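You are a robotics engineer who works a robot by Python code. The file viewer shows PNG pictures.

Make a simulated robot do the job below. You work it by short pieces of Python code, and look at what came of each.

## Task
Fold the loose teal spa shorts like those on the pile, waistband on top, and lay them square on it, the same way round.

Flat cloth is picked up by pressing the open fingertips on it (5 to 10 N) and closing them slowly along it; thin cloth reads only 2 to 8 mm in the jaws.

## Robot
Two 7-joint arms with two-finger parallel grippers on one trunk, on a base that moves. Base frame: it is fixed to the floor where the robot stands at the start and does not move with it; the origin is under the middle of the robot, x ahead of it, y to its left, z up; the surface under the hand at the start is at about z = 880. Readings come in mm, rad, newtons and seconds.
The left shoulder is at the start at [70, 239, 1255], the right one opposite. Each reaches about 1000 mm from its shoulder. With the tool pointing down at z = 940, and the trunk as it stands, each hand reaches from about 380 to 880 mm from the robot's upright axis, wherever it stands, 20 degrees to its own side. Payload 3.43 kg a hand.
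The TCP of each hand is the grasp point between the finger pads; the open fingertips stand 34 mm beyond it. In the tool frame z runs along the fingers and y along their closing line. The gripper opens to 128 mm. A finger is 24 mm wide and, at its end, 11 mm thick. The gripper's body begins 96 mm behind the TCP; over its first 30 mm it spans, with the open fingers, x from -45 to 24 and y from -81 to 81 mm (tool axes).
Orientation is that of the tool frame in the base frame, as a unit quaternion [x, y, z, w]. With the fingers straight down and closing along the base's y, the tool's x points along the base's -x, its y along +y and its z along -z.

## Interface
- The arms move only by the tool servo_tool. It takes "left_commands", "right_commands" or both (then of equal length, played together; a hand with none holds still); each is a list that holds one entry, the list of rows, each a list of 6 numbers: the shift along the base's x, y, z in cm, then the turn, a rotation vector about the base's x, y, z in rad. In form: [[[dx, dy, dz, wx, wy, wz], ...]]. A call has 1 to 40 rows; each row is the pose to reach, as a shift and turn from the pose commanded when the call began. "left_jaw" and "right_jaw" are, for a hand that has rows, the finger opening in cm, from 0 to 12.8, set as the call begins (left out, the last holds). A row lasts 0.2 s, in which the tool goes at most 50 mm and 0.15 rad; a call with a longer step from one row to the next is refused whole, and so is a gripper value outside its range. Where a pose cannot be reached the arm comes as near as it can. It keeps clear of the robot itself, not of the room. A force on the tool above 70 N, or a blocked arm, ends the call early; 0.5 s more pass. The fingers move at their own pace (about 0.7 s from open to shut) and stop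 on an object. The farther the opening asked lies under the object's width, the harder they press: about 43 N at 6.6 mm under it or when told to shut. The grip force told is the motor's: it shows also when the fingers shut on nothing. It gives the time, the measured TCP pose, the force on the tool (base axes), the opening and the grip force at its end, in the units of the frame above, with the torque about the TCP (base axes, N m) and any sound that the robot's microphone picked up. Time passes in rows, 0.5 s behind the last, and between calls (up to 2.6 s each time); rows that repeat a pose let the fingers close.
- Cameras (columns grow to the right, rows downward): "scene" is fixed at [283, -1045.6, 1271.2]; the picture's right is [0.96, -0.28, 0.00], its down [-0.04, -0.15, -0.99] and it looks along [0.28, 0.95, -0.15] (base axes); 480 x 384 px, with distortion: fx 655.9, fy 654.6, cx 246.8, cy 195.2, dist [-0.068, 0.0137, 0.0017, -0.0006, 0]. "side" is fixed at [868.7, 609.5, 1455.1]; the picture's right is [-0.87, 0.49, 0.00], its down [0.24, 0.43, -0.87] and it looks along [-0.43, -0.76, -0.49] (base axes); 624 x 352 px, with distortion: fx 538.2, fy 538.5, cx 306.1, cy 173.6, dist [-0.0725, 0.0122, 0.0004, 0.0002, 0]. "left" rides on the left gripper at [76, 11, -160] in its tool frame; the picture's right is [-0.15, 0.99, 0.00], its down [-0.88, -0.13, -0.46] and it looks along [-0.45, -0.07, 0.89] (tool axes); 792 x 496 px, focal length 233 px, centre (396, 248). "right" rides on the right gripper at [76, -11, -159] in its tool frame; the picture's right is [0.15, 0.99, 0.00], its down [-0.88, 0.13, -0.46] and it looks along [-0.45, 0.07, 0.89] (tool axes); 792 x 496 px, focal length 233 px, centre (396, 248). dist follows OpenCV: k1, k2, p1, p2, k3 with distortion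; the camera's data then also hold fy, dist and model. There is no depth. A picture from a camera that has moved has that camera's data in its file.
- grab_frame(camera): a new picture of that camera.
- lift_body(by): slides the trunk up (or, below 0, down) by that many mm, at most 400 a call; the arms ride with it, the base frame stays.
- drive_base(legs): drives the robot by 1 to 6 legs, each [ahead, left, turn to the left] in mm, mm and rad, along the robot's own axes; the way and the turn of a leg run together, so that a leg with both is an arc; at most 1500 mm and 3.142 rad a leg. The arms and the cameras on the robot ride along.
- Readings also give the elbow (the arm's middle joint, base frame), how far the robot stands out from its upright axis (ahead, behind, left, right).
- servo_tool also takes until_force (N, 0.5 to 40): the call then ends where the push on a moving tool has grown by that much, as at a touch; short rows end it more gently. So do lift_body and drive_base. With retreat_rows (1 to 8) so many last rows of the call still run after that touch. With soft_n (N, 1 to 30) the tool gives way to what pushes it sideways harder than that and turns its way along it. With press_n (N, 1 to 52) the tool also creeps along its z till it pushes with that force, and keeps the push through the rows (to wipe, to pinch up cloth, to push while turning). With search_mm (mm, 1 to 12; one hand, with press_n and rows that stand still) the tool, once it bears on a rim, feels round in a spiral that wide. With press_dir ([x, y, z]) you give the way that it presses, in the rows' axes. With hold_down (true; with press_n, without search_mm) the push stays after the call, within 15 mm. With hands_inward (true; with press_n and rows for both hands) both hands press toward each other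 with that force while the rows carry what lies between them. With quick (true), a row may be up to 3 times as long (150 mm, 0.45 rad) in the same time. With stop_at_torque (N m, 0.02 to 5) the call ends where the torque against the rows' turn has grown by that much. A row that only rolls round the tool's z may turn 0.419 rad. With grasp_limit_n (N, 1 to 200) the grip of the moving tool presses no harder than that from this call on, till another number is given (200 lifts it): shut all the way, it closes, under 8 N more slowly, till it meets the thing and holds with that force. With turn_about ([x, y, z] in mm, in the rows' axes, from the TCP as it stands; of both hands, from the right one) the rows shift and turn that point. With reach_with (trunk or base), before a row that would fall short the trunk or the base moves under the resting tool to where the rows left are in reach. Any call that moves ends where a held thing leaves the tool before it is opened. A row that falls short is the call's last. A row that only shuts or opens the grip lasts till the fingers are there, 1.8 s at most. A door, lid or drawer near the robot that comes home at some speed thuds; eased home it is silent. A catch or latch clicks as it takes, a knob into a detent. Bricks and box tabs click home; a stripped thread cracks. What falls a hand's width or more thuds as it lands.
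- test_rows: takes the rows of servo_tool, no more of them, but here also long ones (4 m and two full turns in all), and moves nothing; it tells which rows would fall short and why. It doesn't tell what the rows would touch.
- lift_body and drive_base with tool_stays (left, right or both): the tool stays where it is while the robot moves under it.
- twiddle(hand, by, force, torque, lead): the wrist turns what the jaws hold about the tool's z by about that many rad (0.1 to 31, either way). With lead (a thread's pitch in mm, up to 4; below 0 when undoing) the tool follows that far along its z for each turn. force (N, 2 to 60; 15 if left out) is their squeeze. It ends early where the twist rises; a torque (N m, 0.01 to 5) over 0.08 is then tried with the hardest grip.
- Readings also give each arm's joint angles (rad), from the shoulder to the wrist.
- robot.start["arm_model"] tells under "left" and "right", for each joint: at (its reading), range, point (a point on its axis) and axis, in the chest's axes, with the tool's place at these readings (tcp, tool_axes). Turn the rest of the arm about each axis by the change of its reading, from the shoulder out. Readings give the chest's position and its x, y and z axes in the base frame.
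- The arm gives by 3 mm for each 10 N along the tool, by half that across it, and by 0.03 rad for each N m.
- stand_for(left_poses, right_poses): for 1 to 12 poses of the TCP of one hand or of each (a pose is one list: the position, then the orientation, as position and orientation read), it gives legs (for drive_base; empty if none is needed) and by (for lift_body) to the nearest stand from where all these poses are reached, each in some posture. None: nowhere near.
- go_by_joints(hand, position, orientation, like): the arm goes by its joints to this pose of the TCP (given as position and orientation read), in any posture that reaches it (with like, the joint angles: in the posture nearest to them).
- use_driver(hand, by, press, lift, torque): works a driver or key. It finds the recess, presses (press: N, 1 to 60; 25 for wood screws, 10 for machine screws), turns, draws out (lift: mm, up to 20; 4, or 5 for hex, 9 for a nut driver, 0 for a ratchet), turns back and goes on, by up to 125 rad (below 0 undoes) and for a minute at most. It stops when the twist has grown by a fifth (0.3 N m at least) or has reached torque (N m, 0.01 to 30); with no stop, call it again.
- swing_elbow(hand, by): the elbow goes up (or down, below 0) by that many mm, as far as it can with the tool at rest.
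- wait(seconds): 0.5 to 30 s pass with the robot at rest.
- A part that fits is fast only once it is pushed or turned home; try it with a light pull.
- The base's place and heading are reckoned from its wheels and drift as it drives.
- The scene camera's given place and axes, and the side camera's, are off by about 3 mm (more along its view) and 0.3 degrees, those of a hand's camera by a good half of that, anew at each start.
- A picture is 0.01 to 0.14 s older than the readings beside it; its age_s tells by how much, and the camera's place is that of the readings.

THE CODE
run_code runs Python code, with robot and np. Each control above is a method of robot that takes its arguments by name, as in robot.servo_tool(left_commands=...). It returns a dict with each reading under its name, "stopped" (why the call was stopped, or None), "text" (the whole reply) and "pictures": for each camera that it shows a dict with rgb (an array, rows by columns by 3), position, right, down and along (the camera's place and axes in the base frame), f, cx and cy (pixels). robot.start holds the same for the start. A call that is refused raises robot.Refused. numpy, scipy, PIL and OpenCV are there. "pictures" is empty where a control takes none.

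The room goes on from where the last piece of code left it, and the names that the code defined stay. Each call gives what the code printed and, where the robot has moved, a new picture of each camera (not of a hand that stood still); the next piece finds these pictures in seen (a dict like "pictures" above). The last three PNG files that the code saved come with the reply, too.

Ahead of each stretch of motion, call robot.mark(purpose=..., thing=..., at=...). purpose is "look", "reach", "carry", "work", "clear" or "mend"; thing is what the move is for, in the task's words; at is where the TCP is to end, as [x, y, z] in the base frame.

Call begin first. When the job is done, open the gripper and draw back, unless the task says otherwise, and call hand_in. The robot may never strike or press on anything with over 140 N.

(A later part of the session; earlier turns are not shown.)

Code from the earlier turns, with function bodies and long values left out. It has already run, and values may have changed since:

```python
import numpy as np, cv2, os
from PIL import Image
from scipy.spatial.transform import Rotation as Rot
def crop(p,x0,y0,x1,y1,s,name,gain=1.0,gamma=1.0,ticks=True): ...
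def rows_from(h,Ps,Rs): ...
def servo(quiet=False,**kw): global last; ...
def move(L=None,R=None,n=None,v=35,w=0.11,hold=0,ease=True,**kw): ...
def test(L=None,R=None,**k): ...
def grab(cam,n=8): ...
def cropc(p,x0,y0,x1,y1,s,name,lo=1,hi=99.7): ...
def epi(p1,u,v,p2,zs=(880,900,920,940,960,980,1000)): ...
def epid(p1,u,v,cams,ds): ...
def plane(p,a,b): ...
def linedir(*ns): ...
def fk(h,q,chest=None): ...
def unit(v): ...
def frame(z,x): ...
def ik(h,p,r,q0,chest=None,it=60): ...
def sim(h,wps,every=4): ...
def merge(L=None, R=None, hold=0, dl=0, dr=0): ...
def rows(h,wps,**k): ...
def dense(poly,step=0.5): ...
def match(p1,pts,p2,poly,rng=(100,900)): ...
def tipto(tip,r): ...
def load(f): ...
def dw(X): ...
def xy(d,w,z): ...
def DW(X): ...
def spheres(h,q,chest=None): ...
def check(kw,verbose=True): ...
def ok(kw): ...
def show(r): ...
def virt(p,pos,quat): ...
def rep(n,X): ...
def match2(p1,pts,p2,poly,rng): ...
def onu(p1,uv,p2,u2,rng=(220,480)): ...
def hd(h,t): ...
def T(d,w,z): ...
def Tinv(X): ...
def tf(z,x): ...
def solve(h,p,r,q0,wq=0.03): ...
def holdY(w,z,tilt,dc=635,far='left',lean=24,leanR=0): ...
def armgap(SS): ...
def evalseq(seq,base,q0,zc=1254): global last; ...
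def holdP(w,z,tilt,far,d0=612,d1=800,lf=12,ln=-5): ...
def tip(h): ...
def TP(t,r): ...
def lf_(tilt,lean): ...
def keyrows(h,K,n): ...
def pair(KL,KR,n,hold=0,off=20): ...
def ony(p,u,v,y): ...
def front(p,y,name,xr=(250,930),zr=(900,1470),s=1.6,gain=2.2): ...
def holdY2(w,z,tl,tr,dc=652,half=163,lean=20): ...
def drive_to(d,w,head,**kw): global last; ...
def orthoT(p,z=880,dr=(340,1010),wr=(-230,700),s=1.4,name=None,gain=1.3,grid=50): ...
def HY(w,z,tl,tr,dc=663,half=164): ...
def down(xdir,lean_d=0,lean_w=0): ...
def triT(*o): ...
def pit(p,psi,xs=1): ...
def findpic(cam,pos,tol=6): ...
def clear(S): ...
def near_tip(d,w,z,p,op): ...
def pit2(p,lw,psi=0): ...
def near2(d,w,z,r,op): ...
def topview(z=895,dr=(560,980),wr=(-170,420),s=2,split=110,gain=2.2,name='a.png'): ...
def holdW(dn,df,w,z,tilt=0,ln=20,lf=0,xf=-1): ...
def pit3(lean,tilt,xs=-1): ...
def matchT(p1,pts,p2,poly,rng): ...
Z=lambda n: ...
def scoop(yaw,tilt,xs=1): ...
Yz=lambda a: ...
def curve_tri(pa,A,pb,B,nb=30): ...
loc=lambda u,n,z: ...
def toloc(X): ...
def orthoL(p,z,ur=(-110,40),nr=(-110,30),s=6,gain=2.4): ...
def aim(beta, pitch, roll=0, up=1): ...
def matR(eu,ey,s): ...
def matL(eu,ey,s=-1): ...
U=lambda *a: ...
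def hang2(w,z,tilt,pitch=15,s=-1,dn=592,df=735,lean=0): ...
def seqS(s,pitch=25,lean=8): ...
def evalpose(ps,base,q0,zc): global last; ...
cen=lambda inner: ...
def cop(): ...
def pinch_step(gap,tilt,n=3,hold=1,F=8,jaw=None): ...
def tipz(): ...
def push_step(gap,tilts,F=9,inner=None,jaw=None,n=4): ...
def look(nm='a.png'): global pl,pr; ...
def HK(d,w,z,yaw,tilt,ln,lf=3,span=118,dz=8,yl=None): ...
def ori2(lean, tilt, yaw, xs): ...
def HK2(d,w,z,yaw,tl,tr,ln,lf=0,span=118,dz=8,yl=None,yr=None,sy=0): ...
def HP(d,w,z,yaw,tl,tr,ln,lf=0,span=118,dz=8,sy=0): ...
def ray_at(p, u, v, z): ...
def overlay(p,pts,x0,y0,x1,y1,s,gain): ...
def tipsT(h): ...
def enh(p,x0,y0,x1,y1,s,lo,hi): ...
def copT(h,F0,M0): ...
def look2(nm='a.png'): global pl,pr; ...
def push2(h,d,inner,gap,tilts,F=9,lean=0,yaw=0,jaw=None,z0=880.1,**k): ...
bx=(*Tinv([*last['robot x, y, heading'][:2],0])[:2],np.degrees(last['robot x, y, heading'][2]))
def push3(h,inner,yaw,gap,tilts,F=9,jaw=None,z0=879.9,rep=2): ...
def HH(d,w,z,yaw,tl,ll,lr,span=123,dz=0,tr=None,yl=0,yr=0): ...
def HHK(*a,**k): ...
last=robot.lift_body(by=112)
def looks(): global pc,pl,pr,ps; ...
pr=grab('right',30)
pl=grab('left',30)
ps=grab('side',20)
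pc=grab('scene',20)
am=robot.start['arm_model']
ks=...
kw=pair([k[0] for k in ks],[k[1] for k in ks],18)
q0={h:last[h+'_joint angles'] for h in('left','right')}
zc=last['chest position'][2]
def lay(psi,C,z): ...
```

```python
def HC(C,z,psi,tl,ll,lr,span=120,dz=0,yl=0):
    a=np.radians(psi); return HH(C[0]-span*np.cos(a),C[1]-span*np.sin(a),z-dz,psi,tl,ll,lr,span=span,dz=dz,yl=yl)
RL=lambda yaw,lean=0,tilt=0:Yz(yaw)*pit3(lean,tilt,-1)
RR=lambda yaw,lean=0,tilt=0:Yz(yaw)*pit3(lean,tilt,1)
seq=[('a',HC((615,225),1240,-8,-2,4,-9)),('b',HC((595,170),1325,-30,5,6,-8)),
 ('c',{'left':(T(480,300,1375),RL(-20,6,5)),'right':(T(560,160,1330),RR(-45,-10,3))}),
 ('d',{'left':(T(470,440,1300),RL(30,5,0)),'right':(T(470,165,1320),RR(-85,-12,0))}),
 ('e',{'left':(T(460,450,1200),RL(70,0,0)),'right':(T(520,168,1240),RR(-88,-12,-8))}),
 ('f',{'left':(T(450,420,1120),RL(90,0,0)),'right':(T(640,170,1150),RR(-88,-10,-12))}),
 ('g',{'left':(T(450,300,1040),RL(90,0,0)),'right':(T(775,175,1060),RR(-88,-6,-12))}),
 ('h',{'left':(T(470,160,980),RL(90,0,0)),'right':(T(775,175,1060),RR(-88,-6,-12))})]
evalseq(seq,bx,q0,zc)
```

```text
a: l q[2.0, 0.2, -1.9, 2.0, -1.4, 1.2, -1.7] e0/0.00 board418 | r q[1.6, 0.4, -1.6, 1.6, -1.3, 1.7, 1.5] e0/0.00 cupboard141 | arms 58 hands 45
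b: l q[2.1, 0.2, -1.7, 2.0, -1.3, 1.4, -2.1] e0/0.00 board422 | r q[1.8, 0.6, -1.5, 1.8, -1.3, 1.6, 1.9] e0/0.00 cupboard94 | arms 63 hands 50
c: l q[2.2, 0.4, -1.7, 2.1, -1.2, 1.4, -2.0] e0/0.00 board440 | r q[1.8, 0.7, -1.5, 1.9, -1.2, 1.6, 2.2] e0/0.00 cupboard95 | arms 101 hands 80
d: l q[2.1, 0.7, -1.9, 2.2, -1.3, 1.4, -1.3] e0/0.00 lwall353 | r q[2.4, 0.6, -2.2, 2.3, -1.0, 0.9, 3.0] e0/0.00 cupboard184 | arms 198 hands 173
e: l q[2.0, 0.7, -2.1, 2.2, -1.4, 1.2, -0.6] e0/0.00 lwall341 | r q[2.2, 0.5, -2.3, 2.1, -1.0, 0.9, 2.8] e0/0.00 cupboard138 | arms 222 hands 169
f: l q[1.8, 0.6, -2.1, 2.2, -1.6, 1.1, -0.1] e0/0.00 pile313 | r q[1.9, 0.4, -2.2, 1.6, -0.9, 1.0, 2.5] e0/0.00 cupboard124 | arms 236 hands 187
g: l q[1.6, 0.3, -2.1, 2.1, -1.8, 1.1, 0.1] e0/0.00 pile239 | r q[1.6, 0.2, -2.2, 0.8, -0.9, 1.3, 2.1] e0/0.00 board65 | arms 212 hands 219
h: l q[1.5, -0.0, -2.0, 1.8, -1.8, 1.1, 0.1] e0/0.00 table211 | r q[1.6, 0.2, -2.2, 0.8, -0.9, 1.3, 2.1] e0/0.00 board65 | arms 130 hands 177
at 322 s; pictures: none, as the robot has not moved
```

```python
def HCK(*a,**k):
    p=HC(*a,**k); return TP(*p['left']),TP(*p['right'])
ks=[HCK((618,235),1235,-8,-3,4,-9),HCK((595,185),1322,-28,4,6,-8)]
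kw=pair([k[0] for k in ks],[k[1] for k in ks],10)
if ok(kw):
    robot.mark(purpose='mend',thing='teal spa shorts',at=ks[-1][1][0].round().tolist())
    servo(**kw)
    pc=grab('scene',8); a0=crop(pc,140,20,370,360,3,None,gain=1.9)
    tl_=Tinv(tip('left'))
    KL=[TP(T(tl_[0]-4,tl_[1]+2,1372),RL(-26,6,4)),TP(T(480,330,1375),RL(-10,6,3)),TP(T(468,440,1290),RL(30,5,0)),TP(T(460,455,1190),RL(70,0,0)),TP(T(452,420,1110),RL(90,0,0))]
    KR=[TP(T(550,180,1326),RR(-48,-10,3)),TP(T(503,180,1318),RR(-67,-12,0)),TP(T(545,188,1240),RR(-72,-12,-6)),TP(T(650,200,1148),RR(-79,-10,-9)),TP(T(763,213,1062),RR(-82,-6,-9))]
    a,_,_=keyrows('left',KL,30); b,_,_=keyrows('right',KR,30)
    kw=merge(a,b,dl=1,dr=5)
    if last['stopped'] is None and ok(kw):
        robot.mark(purpose='mend',thing='legs of the teal spa shorts',at=KR[-1][0].round().tolist())
        servo(**kw,left_jaw=4.5)
        looks()
        Image.fromarray(np.hstack([a0,crop(pc,140,20,370,360,3,None,gain=1.9)])).save('a.png')
        crop(ps,100,130,420,352,4.2,'b.png',gain=1.8)
        orthoT(pl,z=888,dr=(380,800),wr=(0,400),s=2.6,gain=1.8,grid=50,name='c.png')
```

```text
grip distance [124. 123. 123. 124. 123.]
max step 2.25 0.089 total turn 0.52
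max step 2.58 0.088 total turn 0.53
rows 10 arm-arm 45 at 3 ik err {'left': np.float64(0.0), 'right': np.float64(0.0)} {'left': [2.09, 0.23, -1.75, 2.03, -1.26, 1.33, -2.07], 'right': [1.75, 0.56, -1.46, 1.78, -1.26, 1.62, 1.9]}
every row is in reach
t 325.7 stopped None
left [522.4, 141.4, 1355.9] [0.337, 0.94, 0.016, 0.058] F [0.8, -0.1, -1.8] w 9.0 40.7 elbow [514.0, 474.0, 1662.0] q [2.094, 0.23, -1.742, 2.035, -1.25, 1.335, -2.054]
right [622.0, 60.1, 1355.6] [0.94, -0.333, -0.054, -0.054] F [-0.1, -0.5, -1.0] w 7.8 39.3 elbow [486.0, -271.0, 1529.0] q [1.758, 0.559, -1.459, 1.794, -1.262, 1.63, 1.911]
rows 35 arm-arm 46 at 9 ik err {'left': np.float64(0.0), 'right': np.float64(0.0)} {'left': [1.87, 0.58, -2.19, 2.24, -1.65, 1.07, -0.12], 'right': [1.44, 0.22, -1.7, 0.86, -1.39, 1.43, 2.22]}
every row is in reach
t 338.1 stopped None
left [525.9, 323.3, 1143.5] [-0.633, 0.774, 0.001, 0.004] F [0.5, 0.4, -0.3] w 45.1 0.0 elbow [514.0, 618.0, 1546.0] q [1.862, 0.574, -2.18, 2.253, -1.67, 1.08, -0.096]
right [795.3, 56.1, 1095.6] [-0.68, 0.727, 0.093, -0.015] F [-0.6, 0.3, -0.6] w 7.7 38.9 elbow [539.0, -141.0, 1397.0] q [1.442, 0.236, -1.693, 0.906, -1.395, 1.424, 2.243]
at 338 s; pictures: scene, right, left, side, a.png, b.png, c.png
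```

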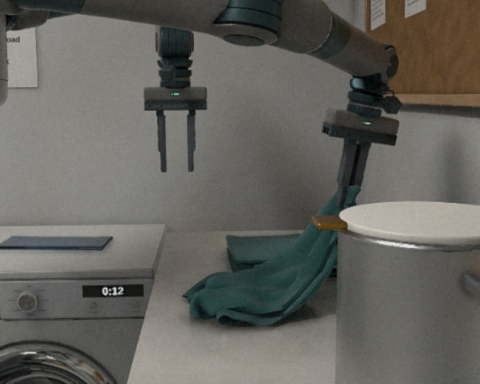

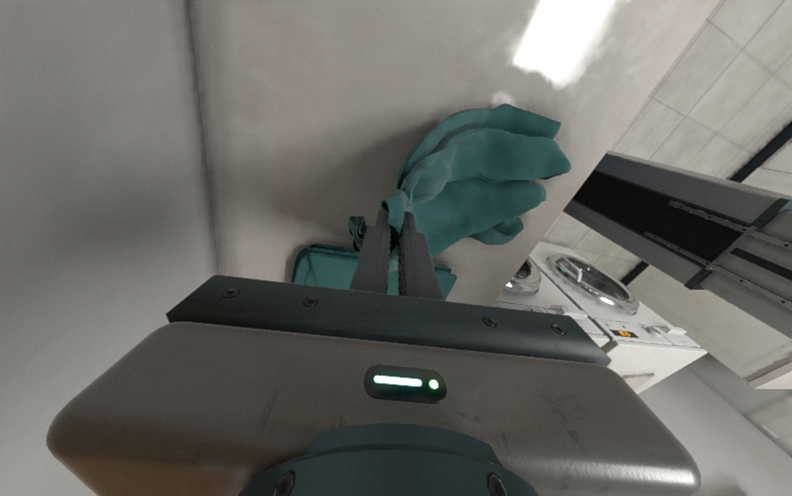

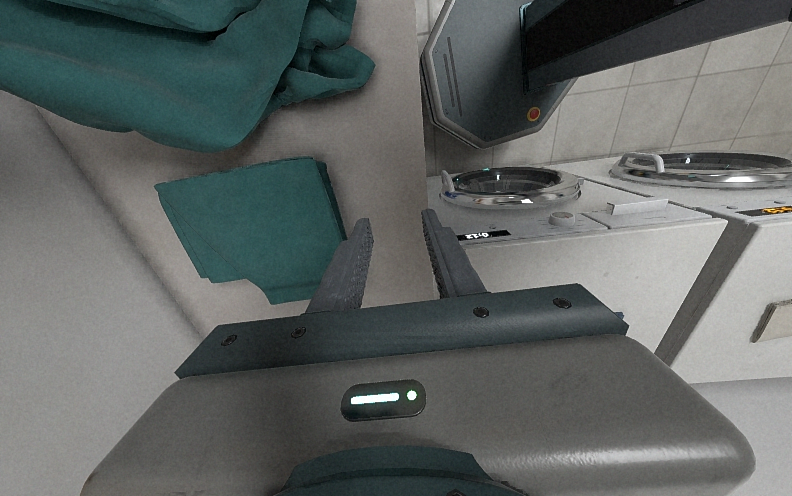

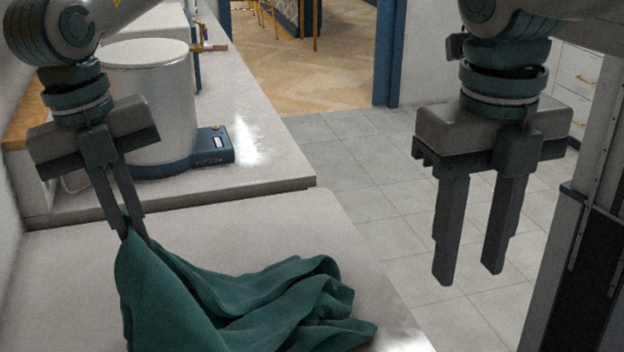

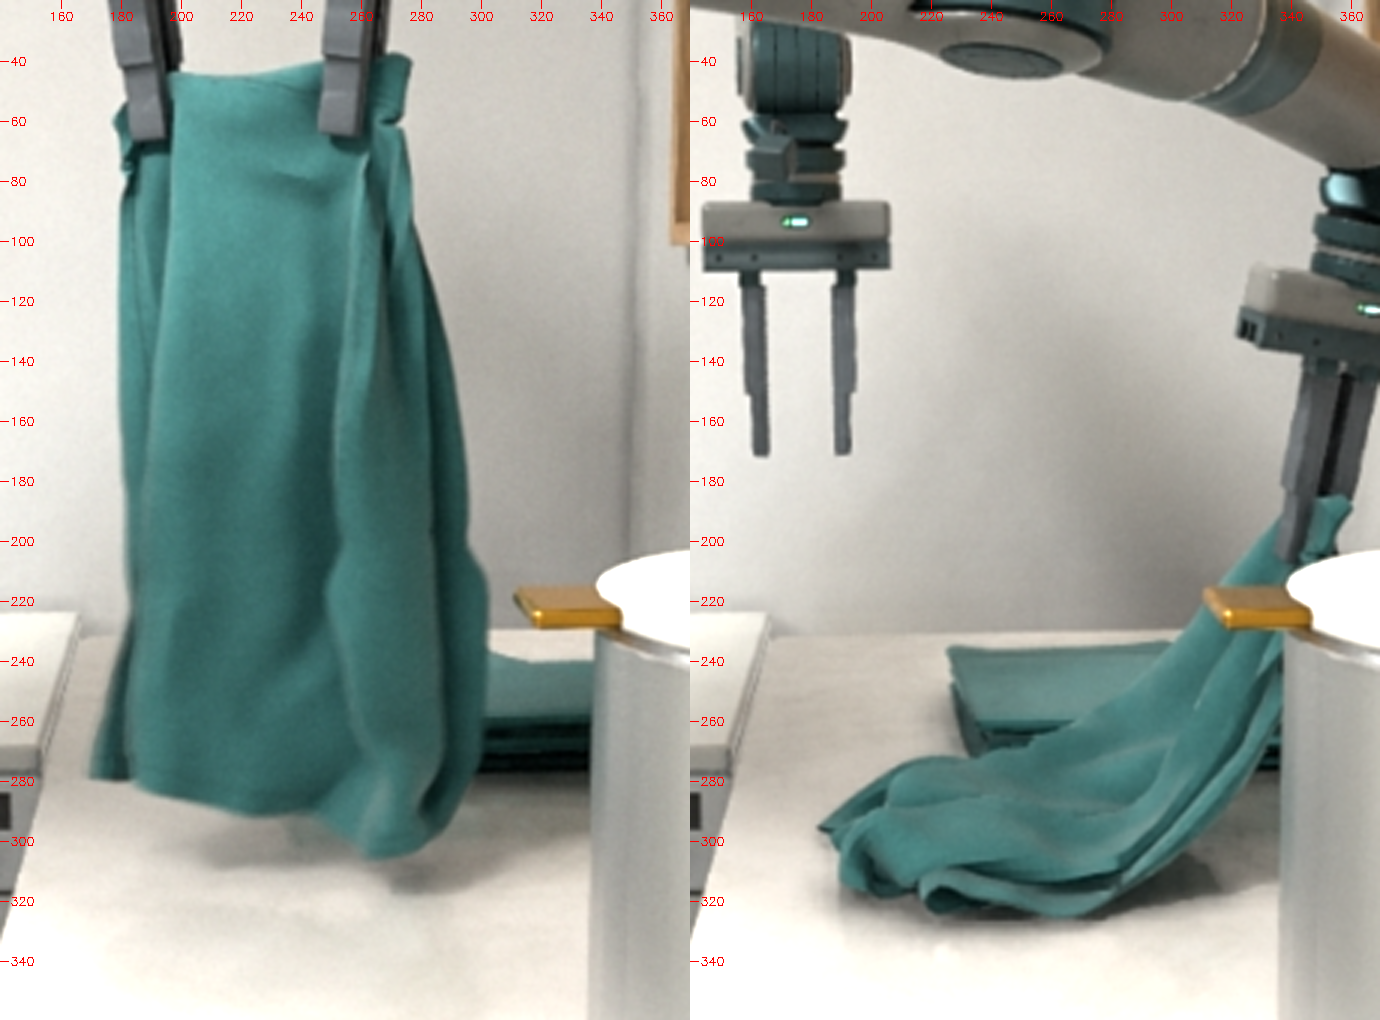

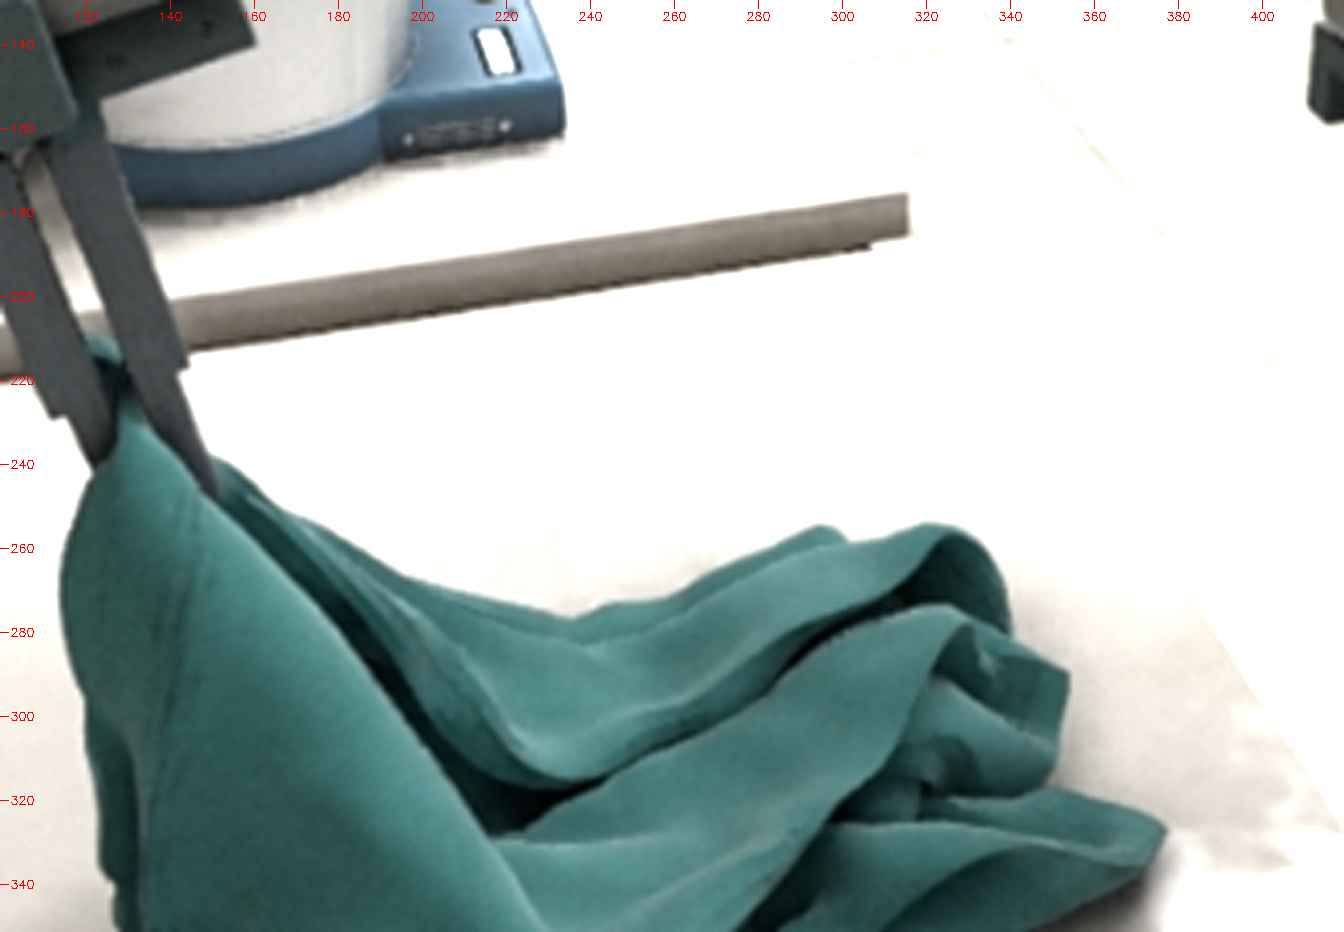

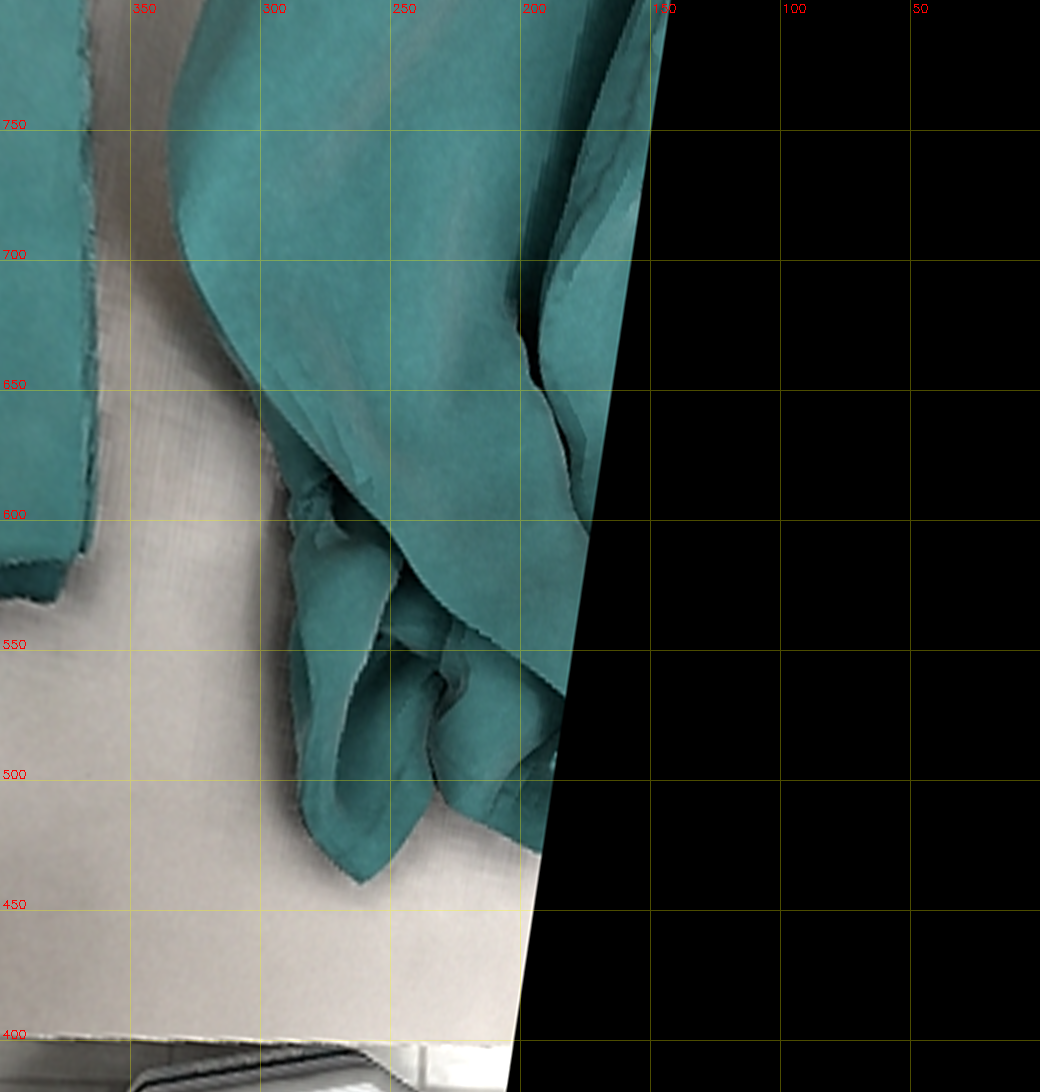

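```python
pr=grab('right',30); pc=grab('scene',30); ps=grab('side',24)
crop(pr,380,90,590,260,6.5,'a.png',gain=2.2)
crop(pc,175,255,300,335,10,'b.png',gain=2.2)
orthoT(pr,z=895,dr=(420,800),wr=(20,340),s=3,gain=2.2,grid=20,name='c.png');
```

```text
at 338 s; pictures: a.png, b.png, c.png
```

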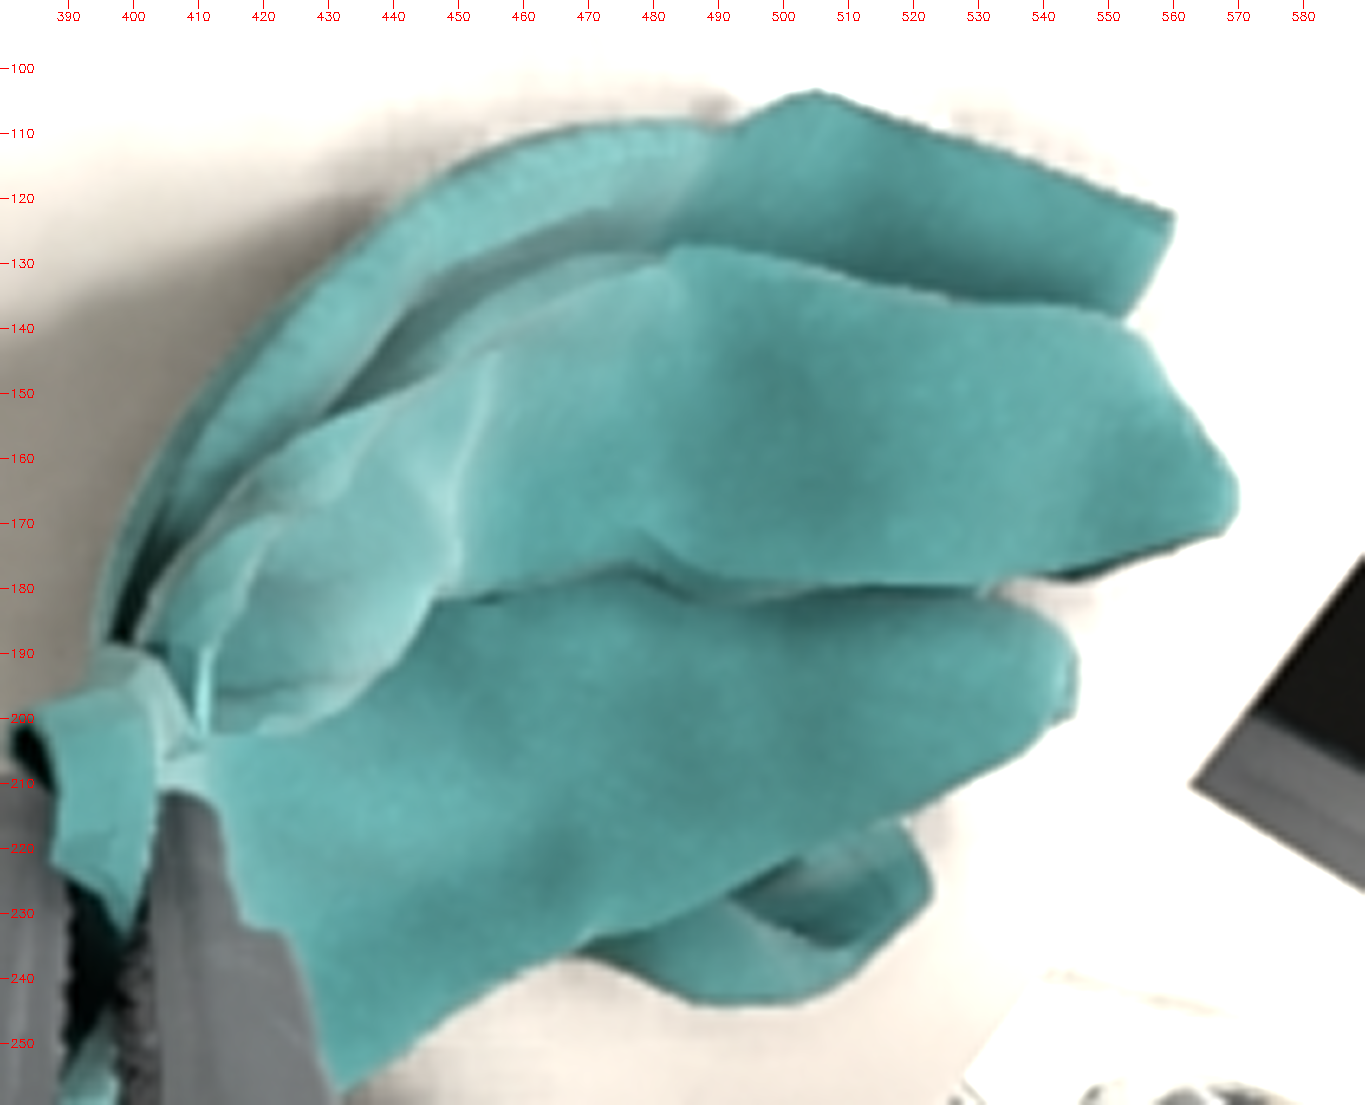

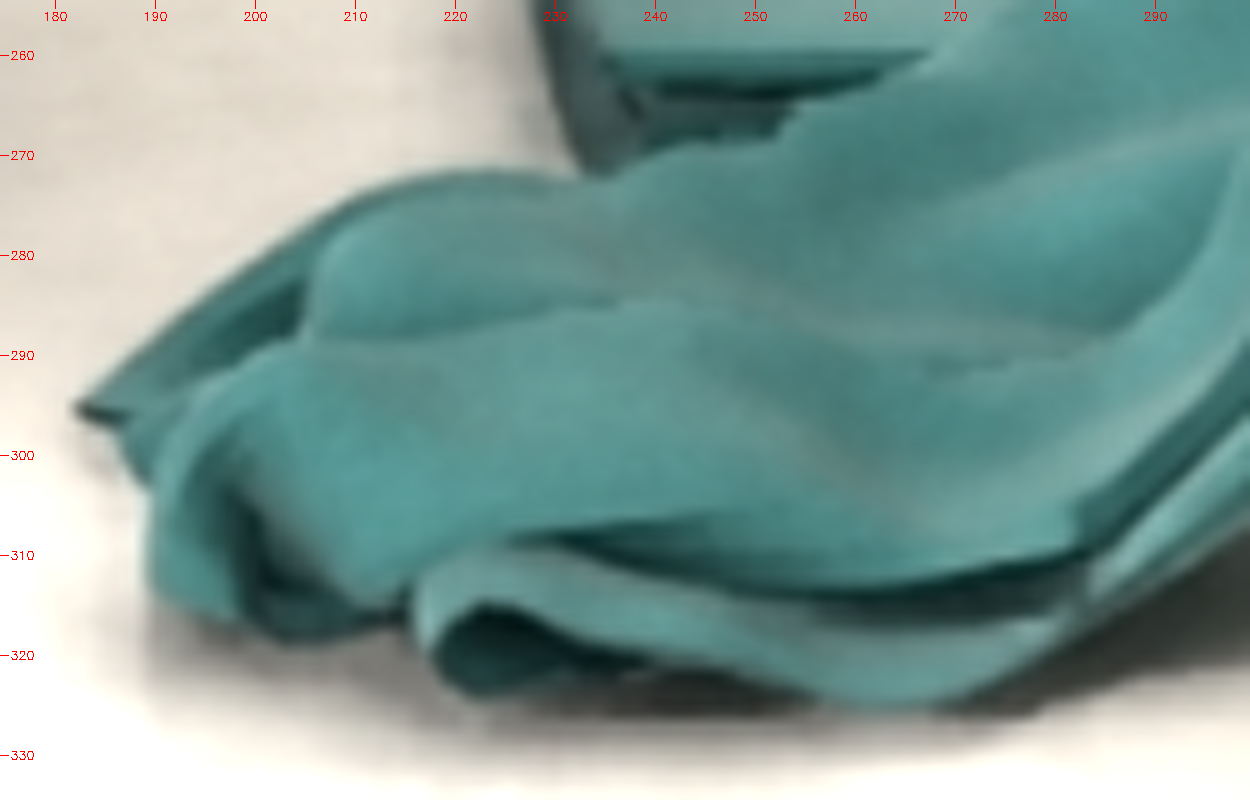

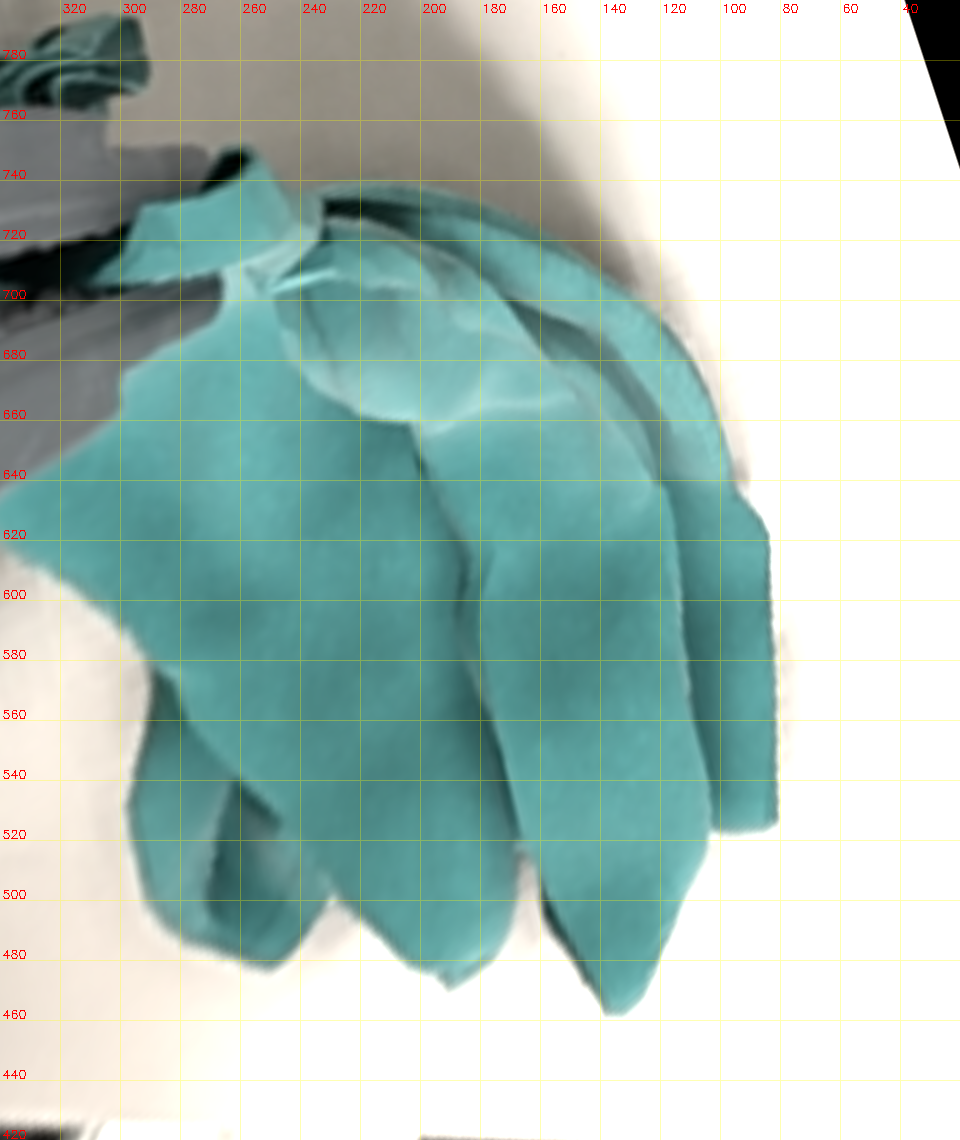

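```python
KL=[TP(T(462,280,1030),RL(90,0,0)),TP(T(485,150,975),RL(90,0,0))]
a,_,_=keyrows('left',KL,11); kw=merge(a)
if ok(kw):
    robot.mark(purpose='reach',thing='outer hem corners of the teal spa shorts',at=KL[-1][0].round().tolist())
    servo(**kw,left_jaw=7.0)
    pl=grab('left',30)
    crop(pl,130,0,560,310,3.4,'a.png',gain=2.0)
    orthoT(pl,z=895,dr=(420,760),wr=(20,300),s=3.6,gain=2.0,grid=20,name='b.png')
```

```text
rows 11 arm-arm 112 at 10 ik err {'left': np.float64(0.0), 'right': 0} {'left': [1.51, -0.09, -2.1, 1.7, -1.72, 1.07, 0.11], 'right': [1.44, 0.24, -1.69, 0.91, -1.4, 1.42, 2.24]}
every row is in reach
t 341.6 stopped None
left [504.4, 51.9, 1009.7] [-0.637, 0.771, -0.001, -0.001] F [0.1, 0.4, 0.2] w 70.0 0.1 elbow [562.0, 340.0, 1417.0] q [1.518, -0.087, -2.101, 1.719, -1.719, 1.059, 0.14]
right [795.3, 54.8, 1095.5] [-0.68, 0.727, 0.094, -0.014] F [-0.8, 0.0, -1.0] w 7.7 38.8 elbow [539.0, -142.0, 1397.0] q [1.443, 0.236, -1.693, 0.908, -1.395, 1.424, 2.244]
at 342 s; pictures: scene, left, side, a.png, b.png
```

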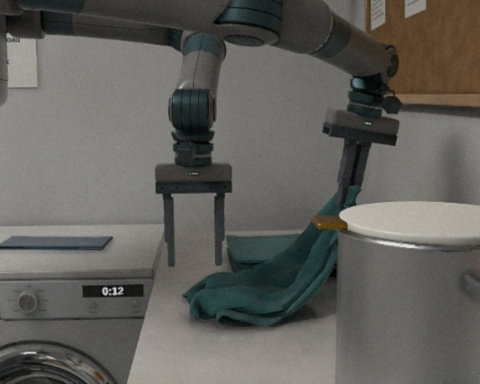

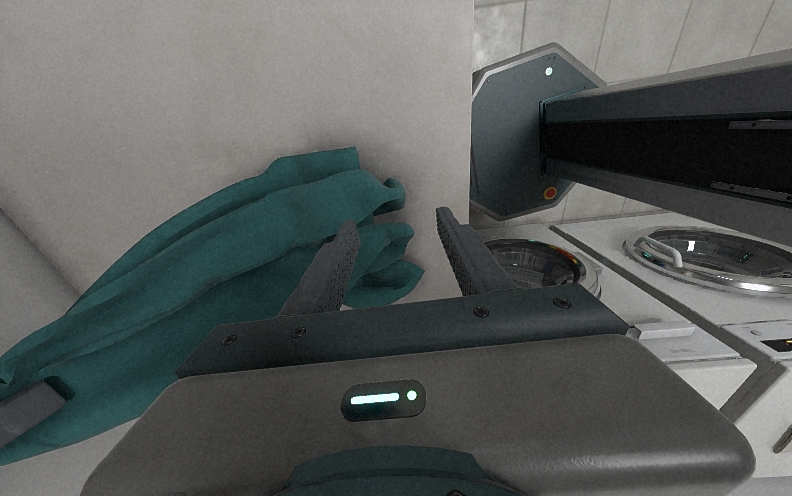

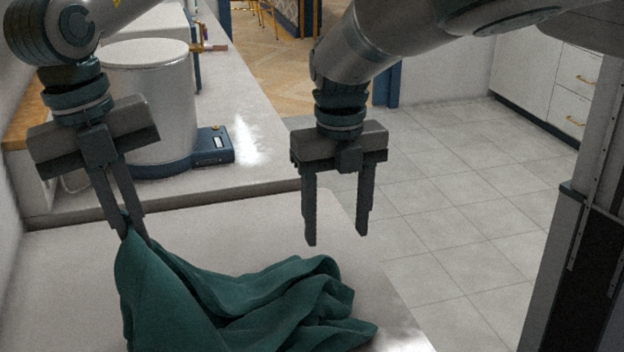

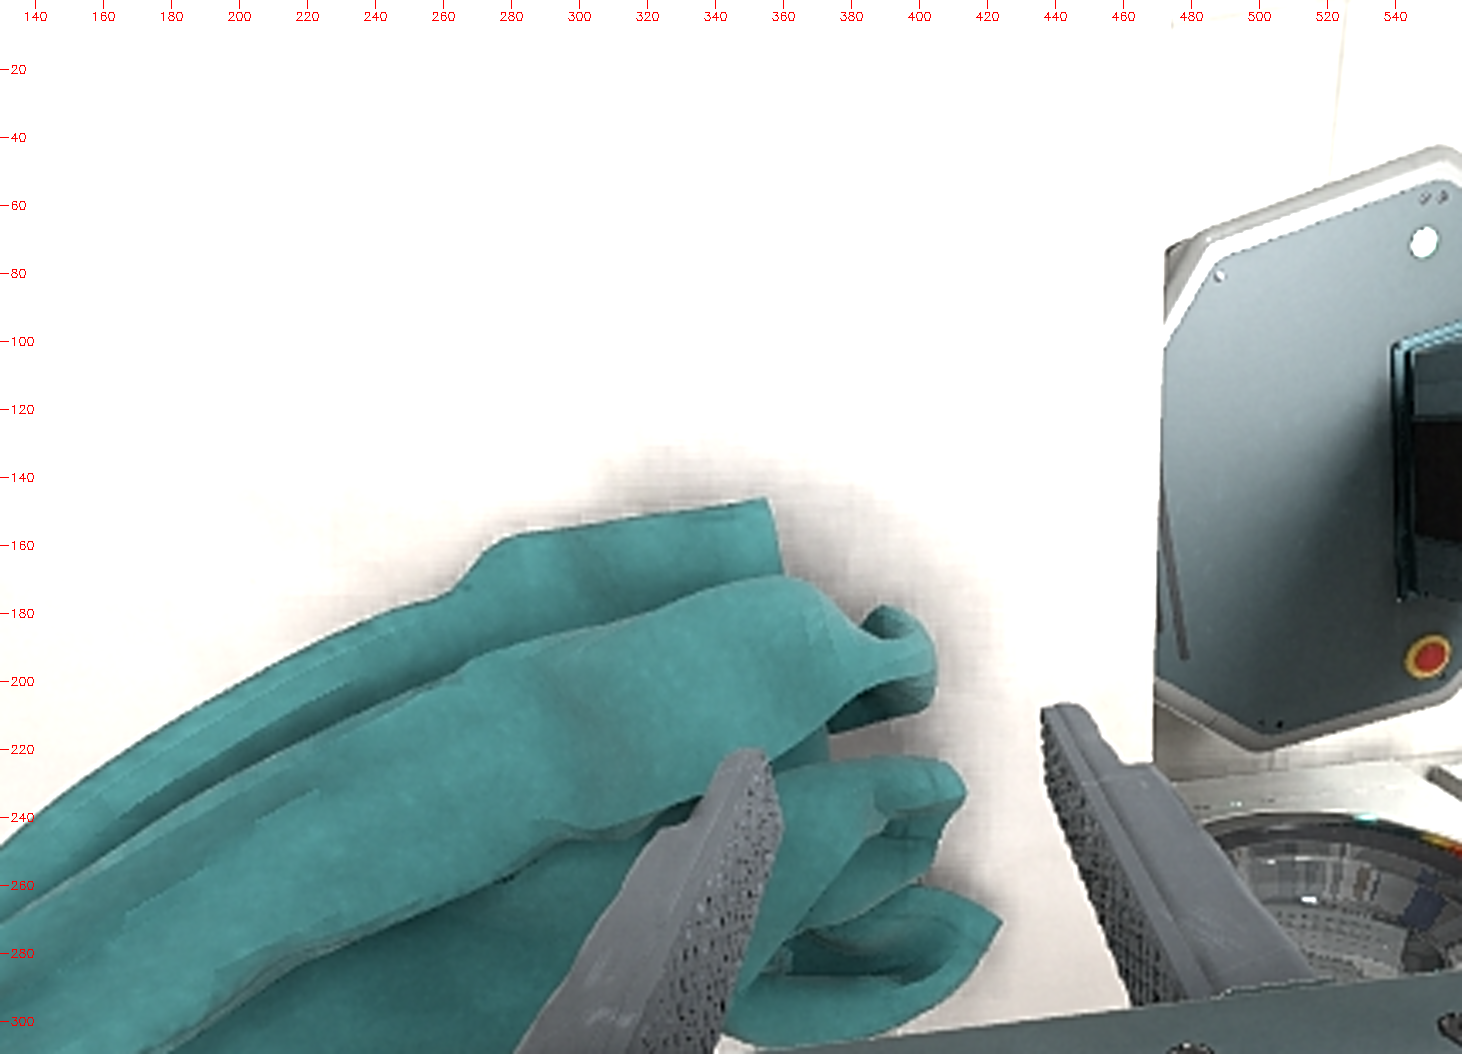

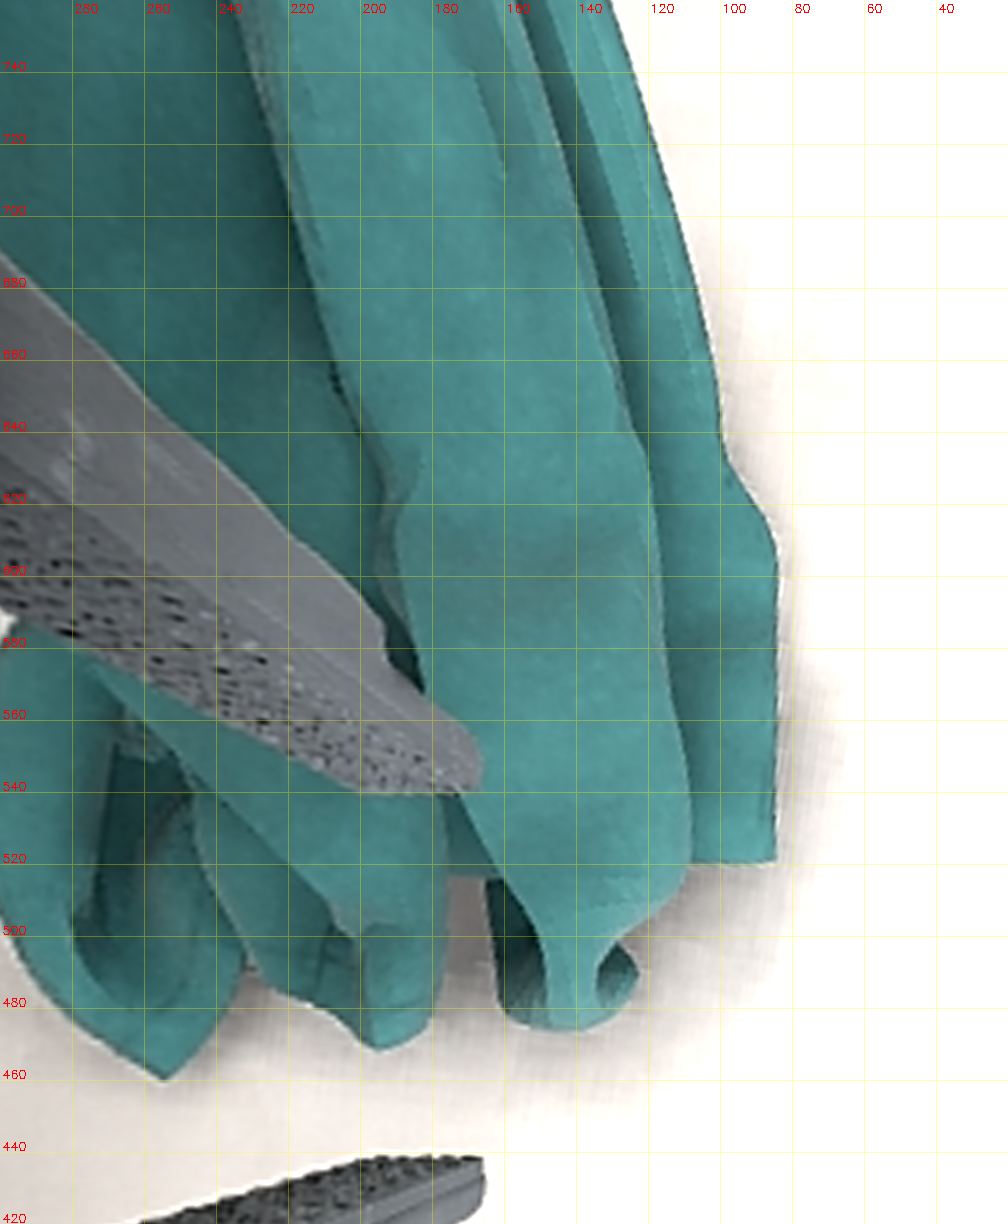

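```python
ps=grab('side',60); pl=grab('left',60); pc=grab('scene',40)
Image.fromarray(enh(ps,215,240,365,335,10,25,105)).save('a.png')
Image.fromarray(enh(pl,280,135,425,260,10,35,105)).save('b.png')
print(triT((pl,355,146),(pr,560,122)),triT((pl,355,146),(pc,218,318)),triT((pl,404,198),(pc,189.5,311)),triT((pl,395,193),(pr,569,166)),triT((pl,380,190),(pc,200,291)),triT((pl,380,190),(ps,323,255)),triT((pl,402,208),(ps,339,279)),triT((pl,365,170),(pc,214,313)))
```

```text
(array([522.2,  82.4, 889.7]), [2.5, 2.5]) (array([524. ,  84.6, 898.8]), [3.7, 3.7]) (array([477.7, 149.8, 890.9]), [2.3, 2.3]) (array([485.1, 132.8, 915. ]), [3.6, 3.6]) (array([498.4, 126.7, 934.4]), [0.2, 0.2]) (array([498.1, 128.5, 927.3]), [0.9, 0.9]) (array([480. , 159.2, 898.3]), [0.8, 0.8]) (array([518.2, 110.3, 899. ]), [3.7, 3.7])
at 342 s; pictures: a.png, b.png
```

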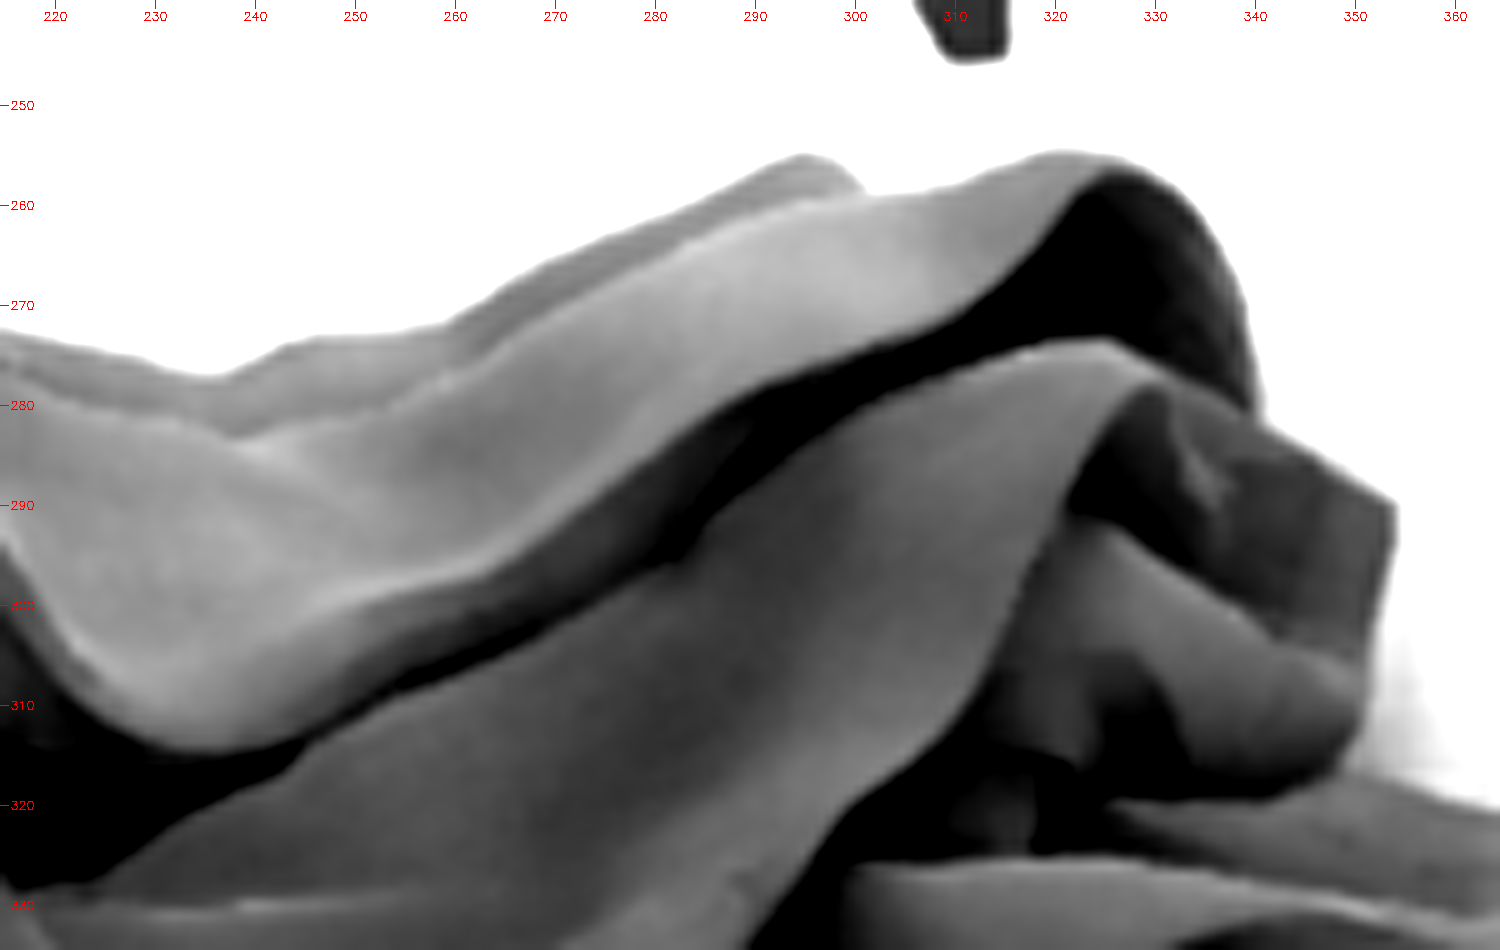

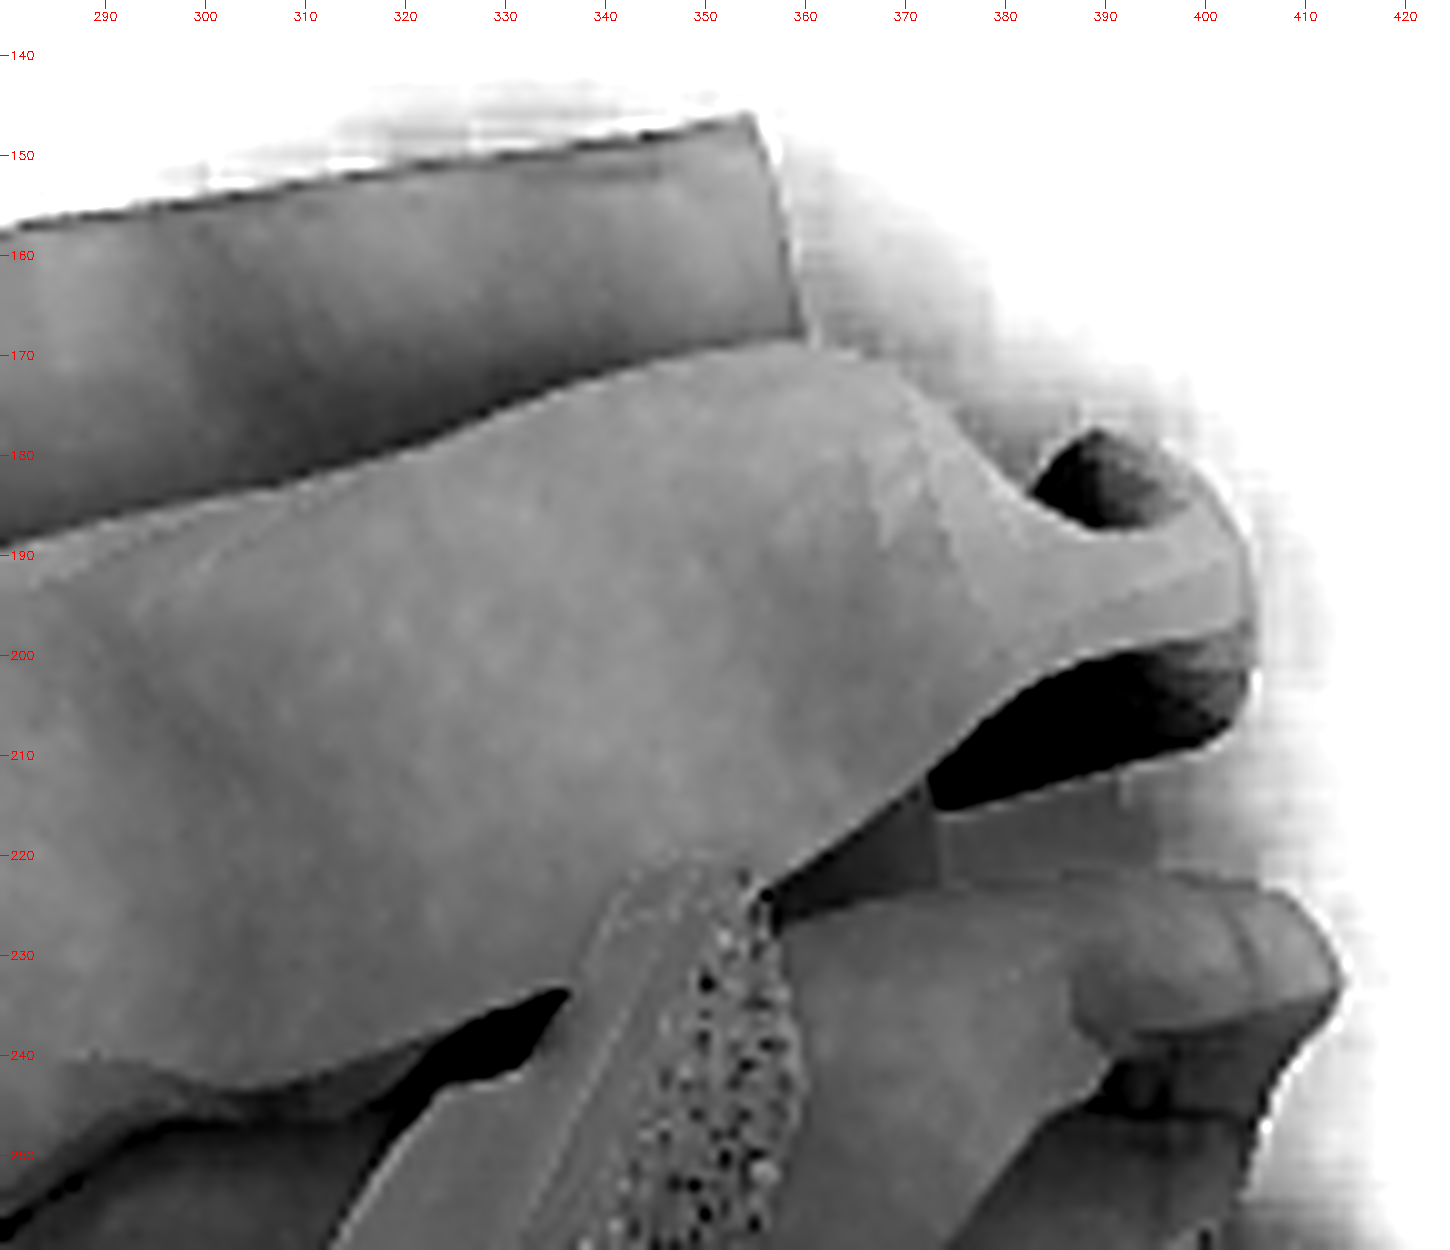

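```python
KR=[TP(T(795,220,1085),RR(-82,-6,-2)),TP(T(822,228,1118),RR(-80,-6,6))]
b,_,_=keyrows('right',KR,7); kw=merge(R=b)
if ok(kw):
    robot.mark(purpose='mend',thing='legs of the teal spa shorts',at=KR[-1][0].round().tolist())
    servo(**kw)
    pl=grab('left',30); pc=grab('scene',24); ps=grab('side',24); pr=grab('right',16)
    orthoT(pl,z=895,dr=(440,780),wr=(40,320),s=3.6,gain=2.0,grid=20,name='a.png')
    crop(pc,190,240,335,335,9,'b.png',gain=2.2)
    crop(ps,150,230,360,352,6.5,'c.png',gain=2.0)
```

```text
rows 7 arm-arm 107 at 0 ik err {'left': 0, 'right': np.float64(0.0)} {'left': [1.52, -0.09, -2.1, 1.72, -1.72, 1.06, 0.14], 'right': [1.53, 0.25, -1.7, 0.98, -1.52, 1.28, 2.27]}
every row is in reach
t 344.4 stopped None
left [504.9, 51.9, 1009.5] [-0.637, 0.771, -0.001, -0.001] F [0.2, 0.7, 0.1] w 70.0 0.0 elbow [562.0, 340.0, 1417.0] q [1.518, -0.087, -2.101, 1.717, -1.719, 1.059, 0.14]
right [847.1, 59.7, 1152.0] [-0.7, 0.711, 0.0, 0.073] F [0.2, -0.9, -1.5] w 7.7 38.4 elbow [540.0, -154.0, 1435.0] q [1.532, 0.264, -1.7, 1.009, -1.522, 1.285, 2.29]
at 344 s; pictures: scene, right, side, a.png, b.png, c.png
```

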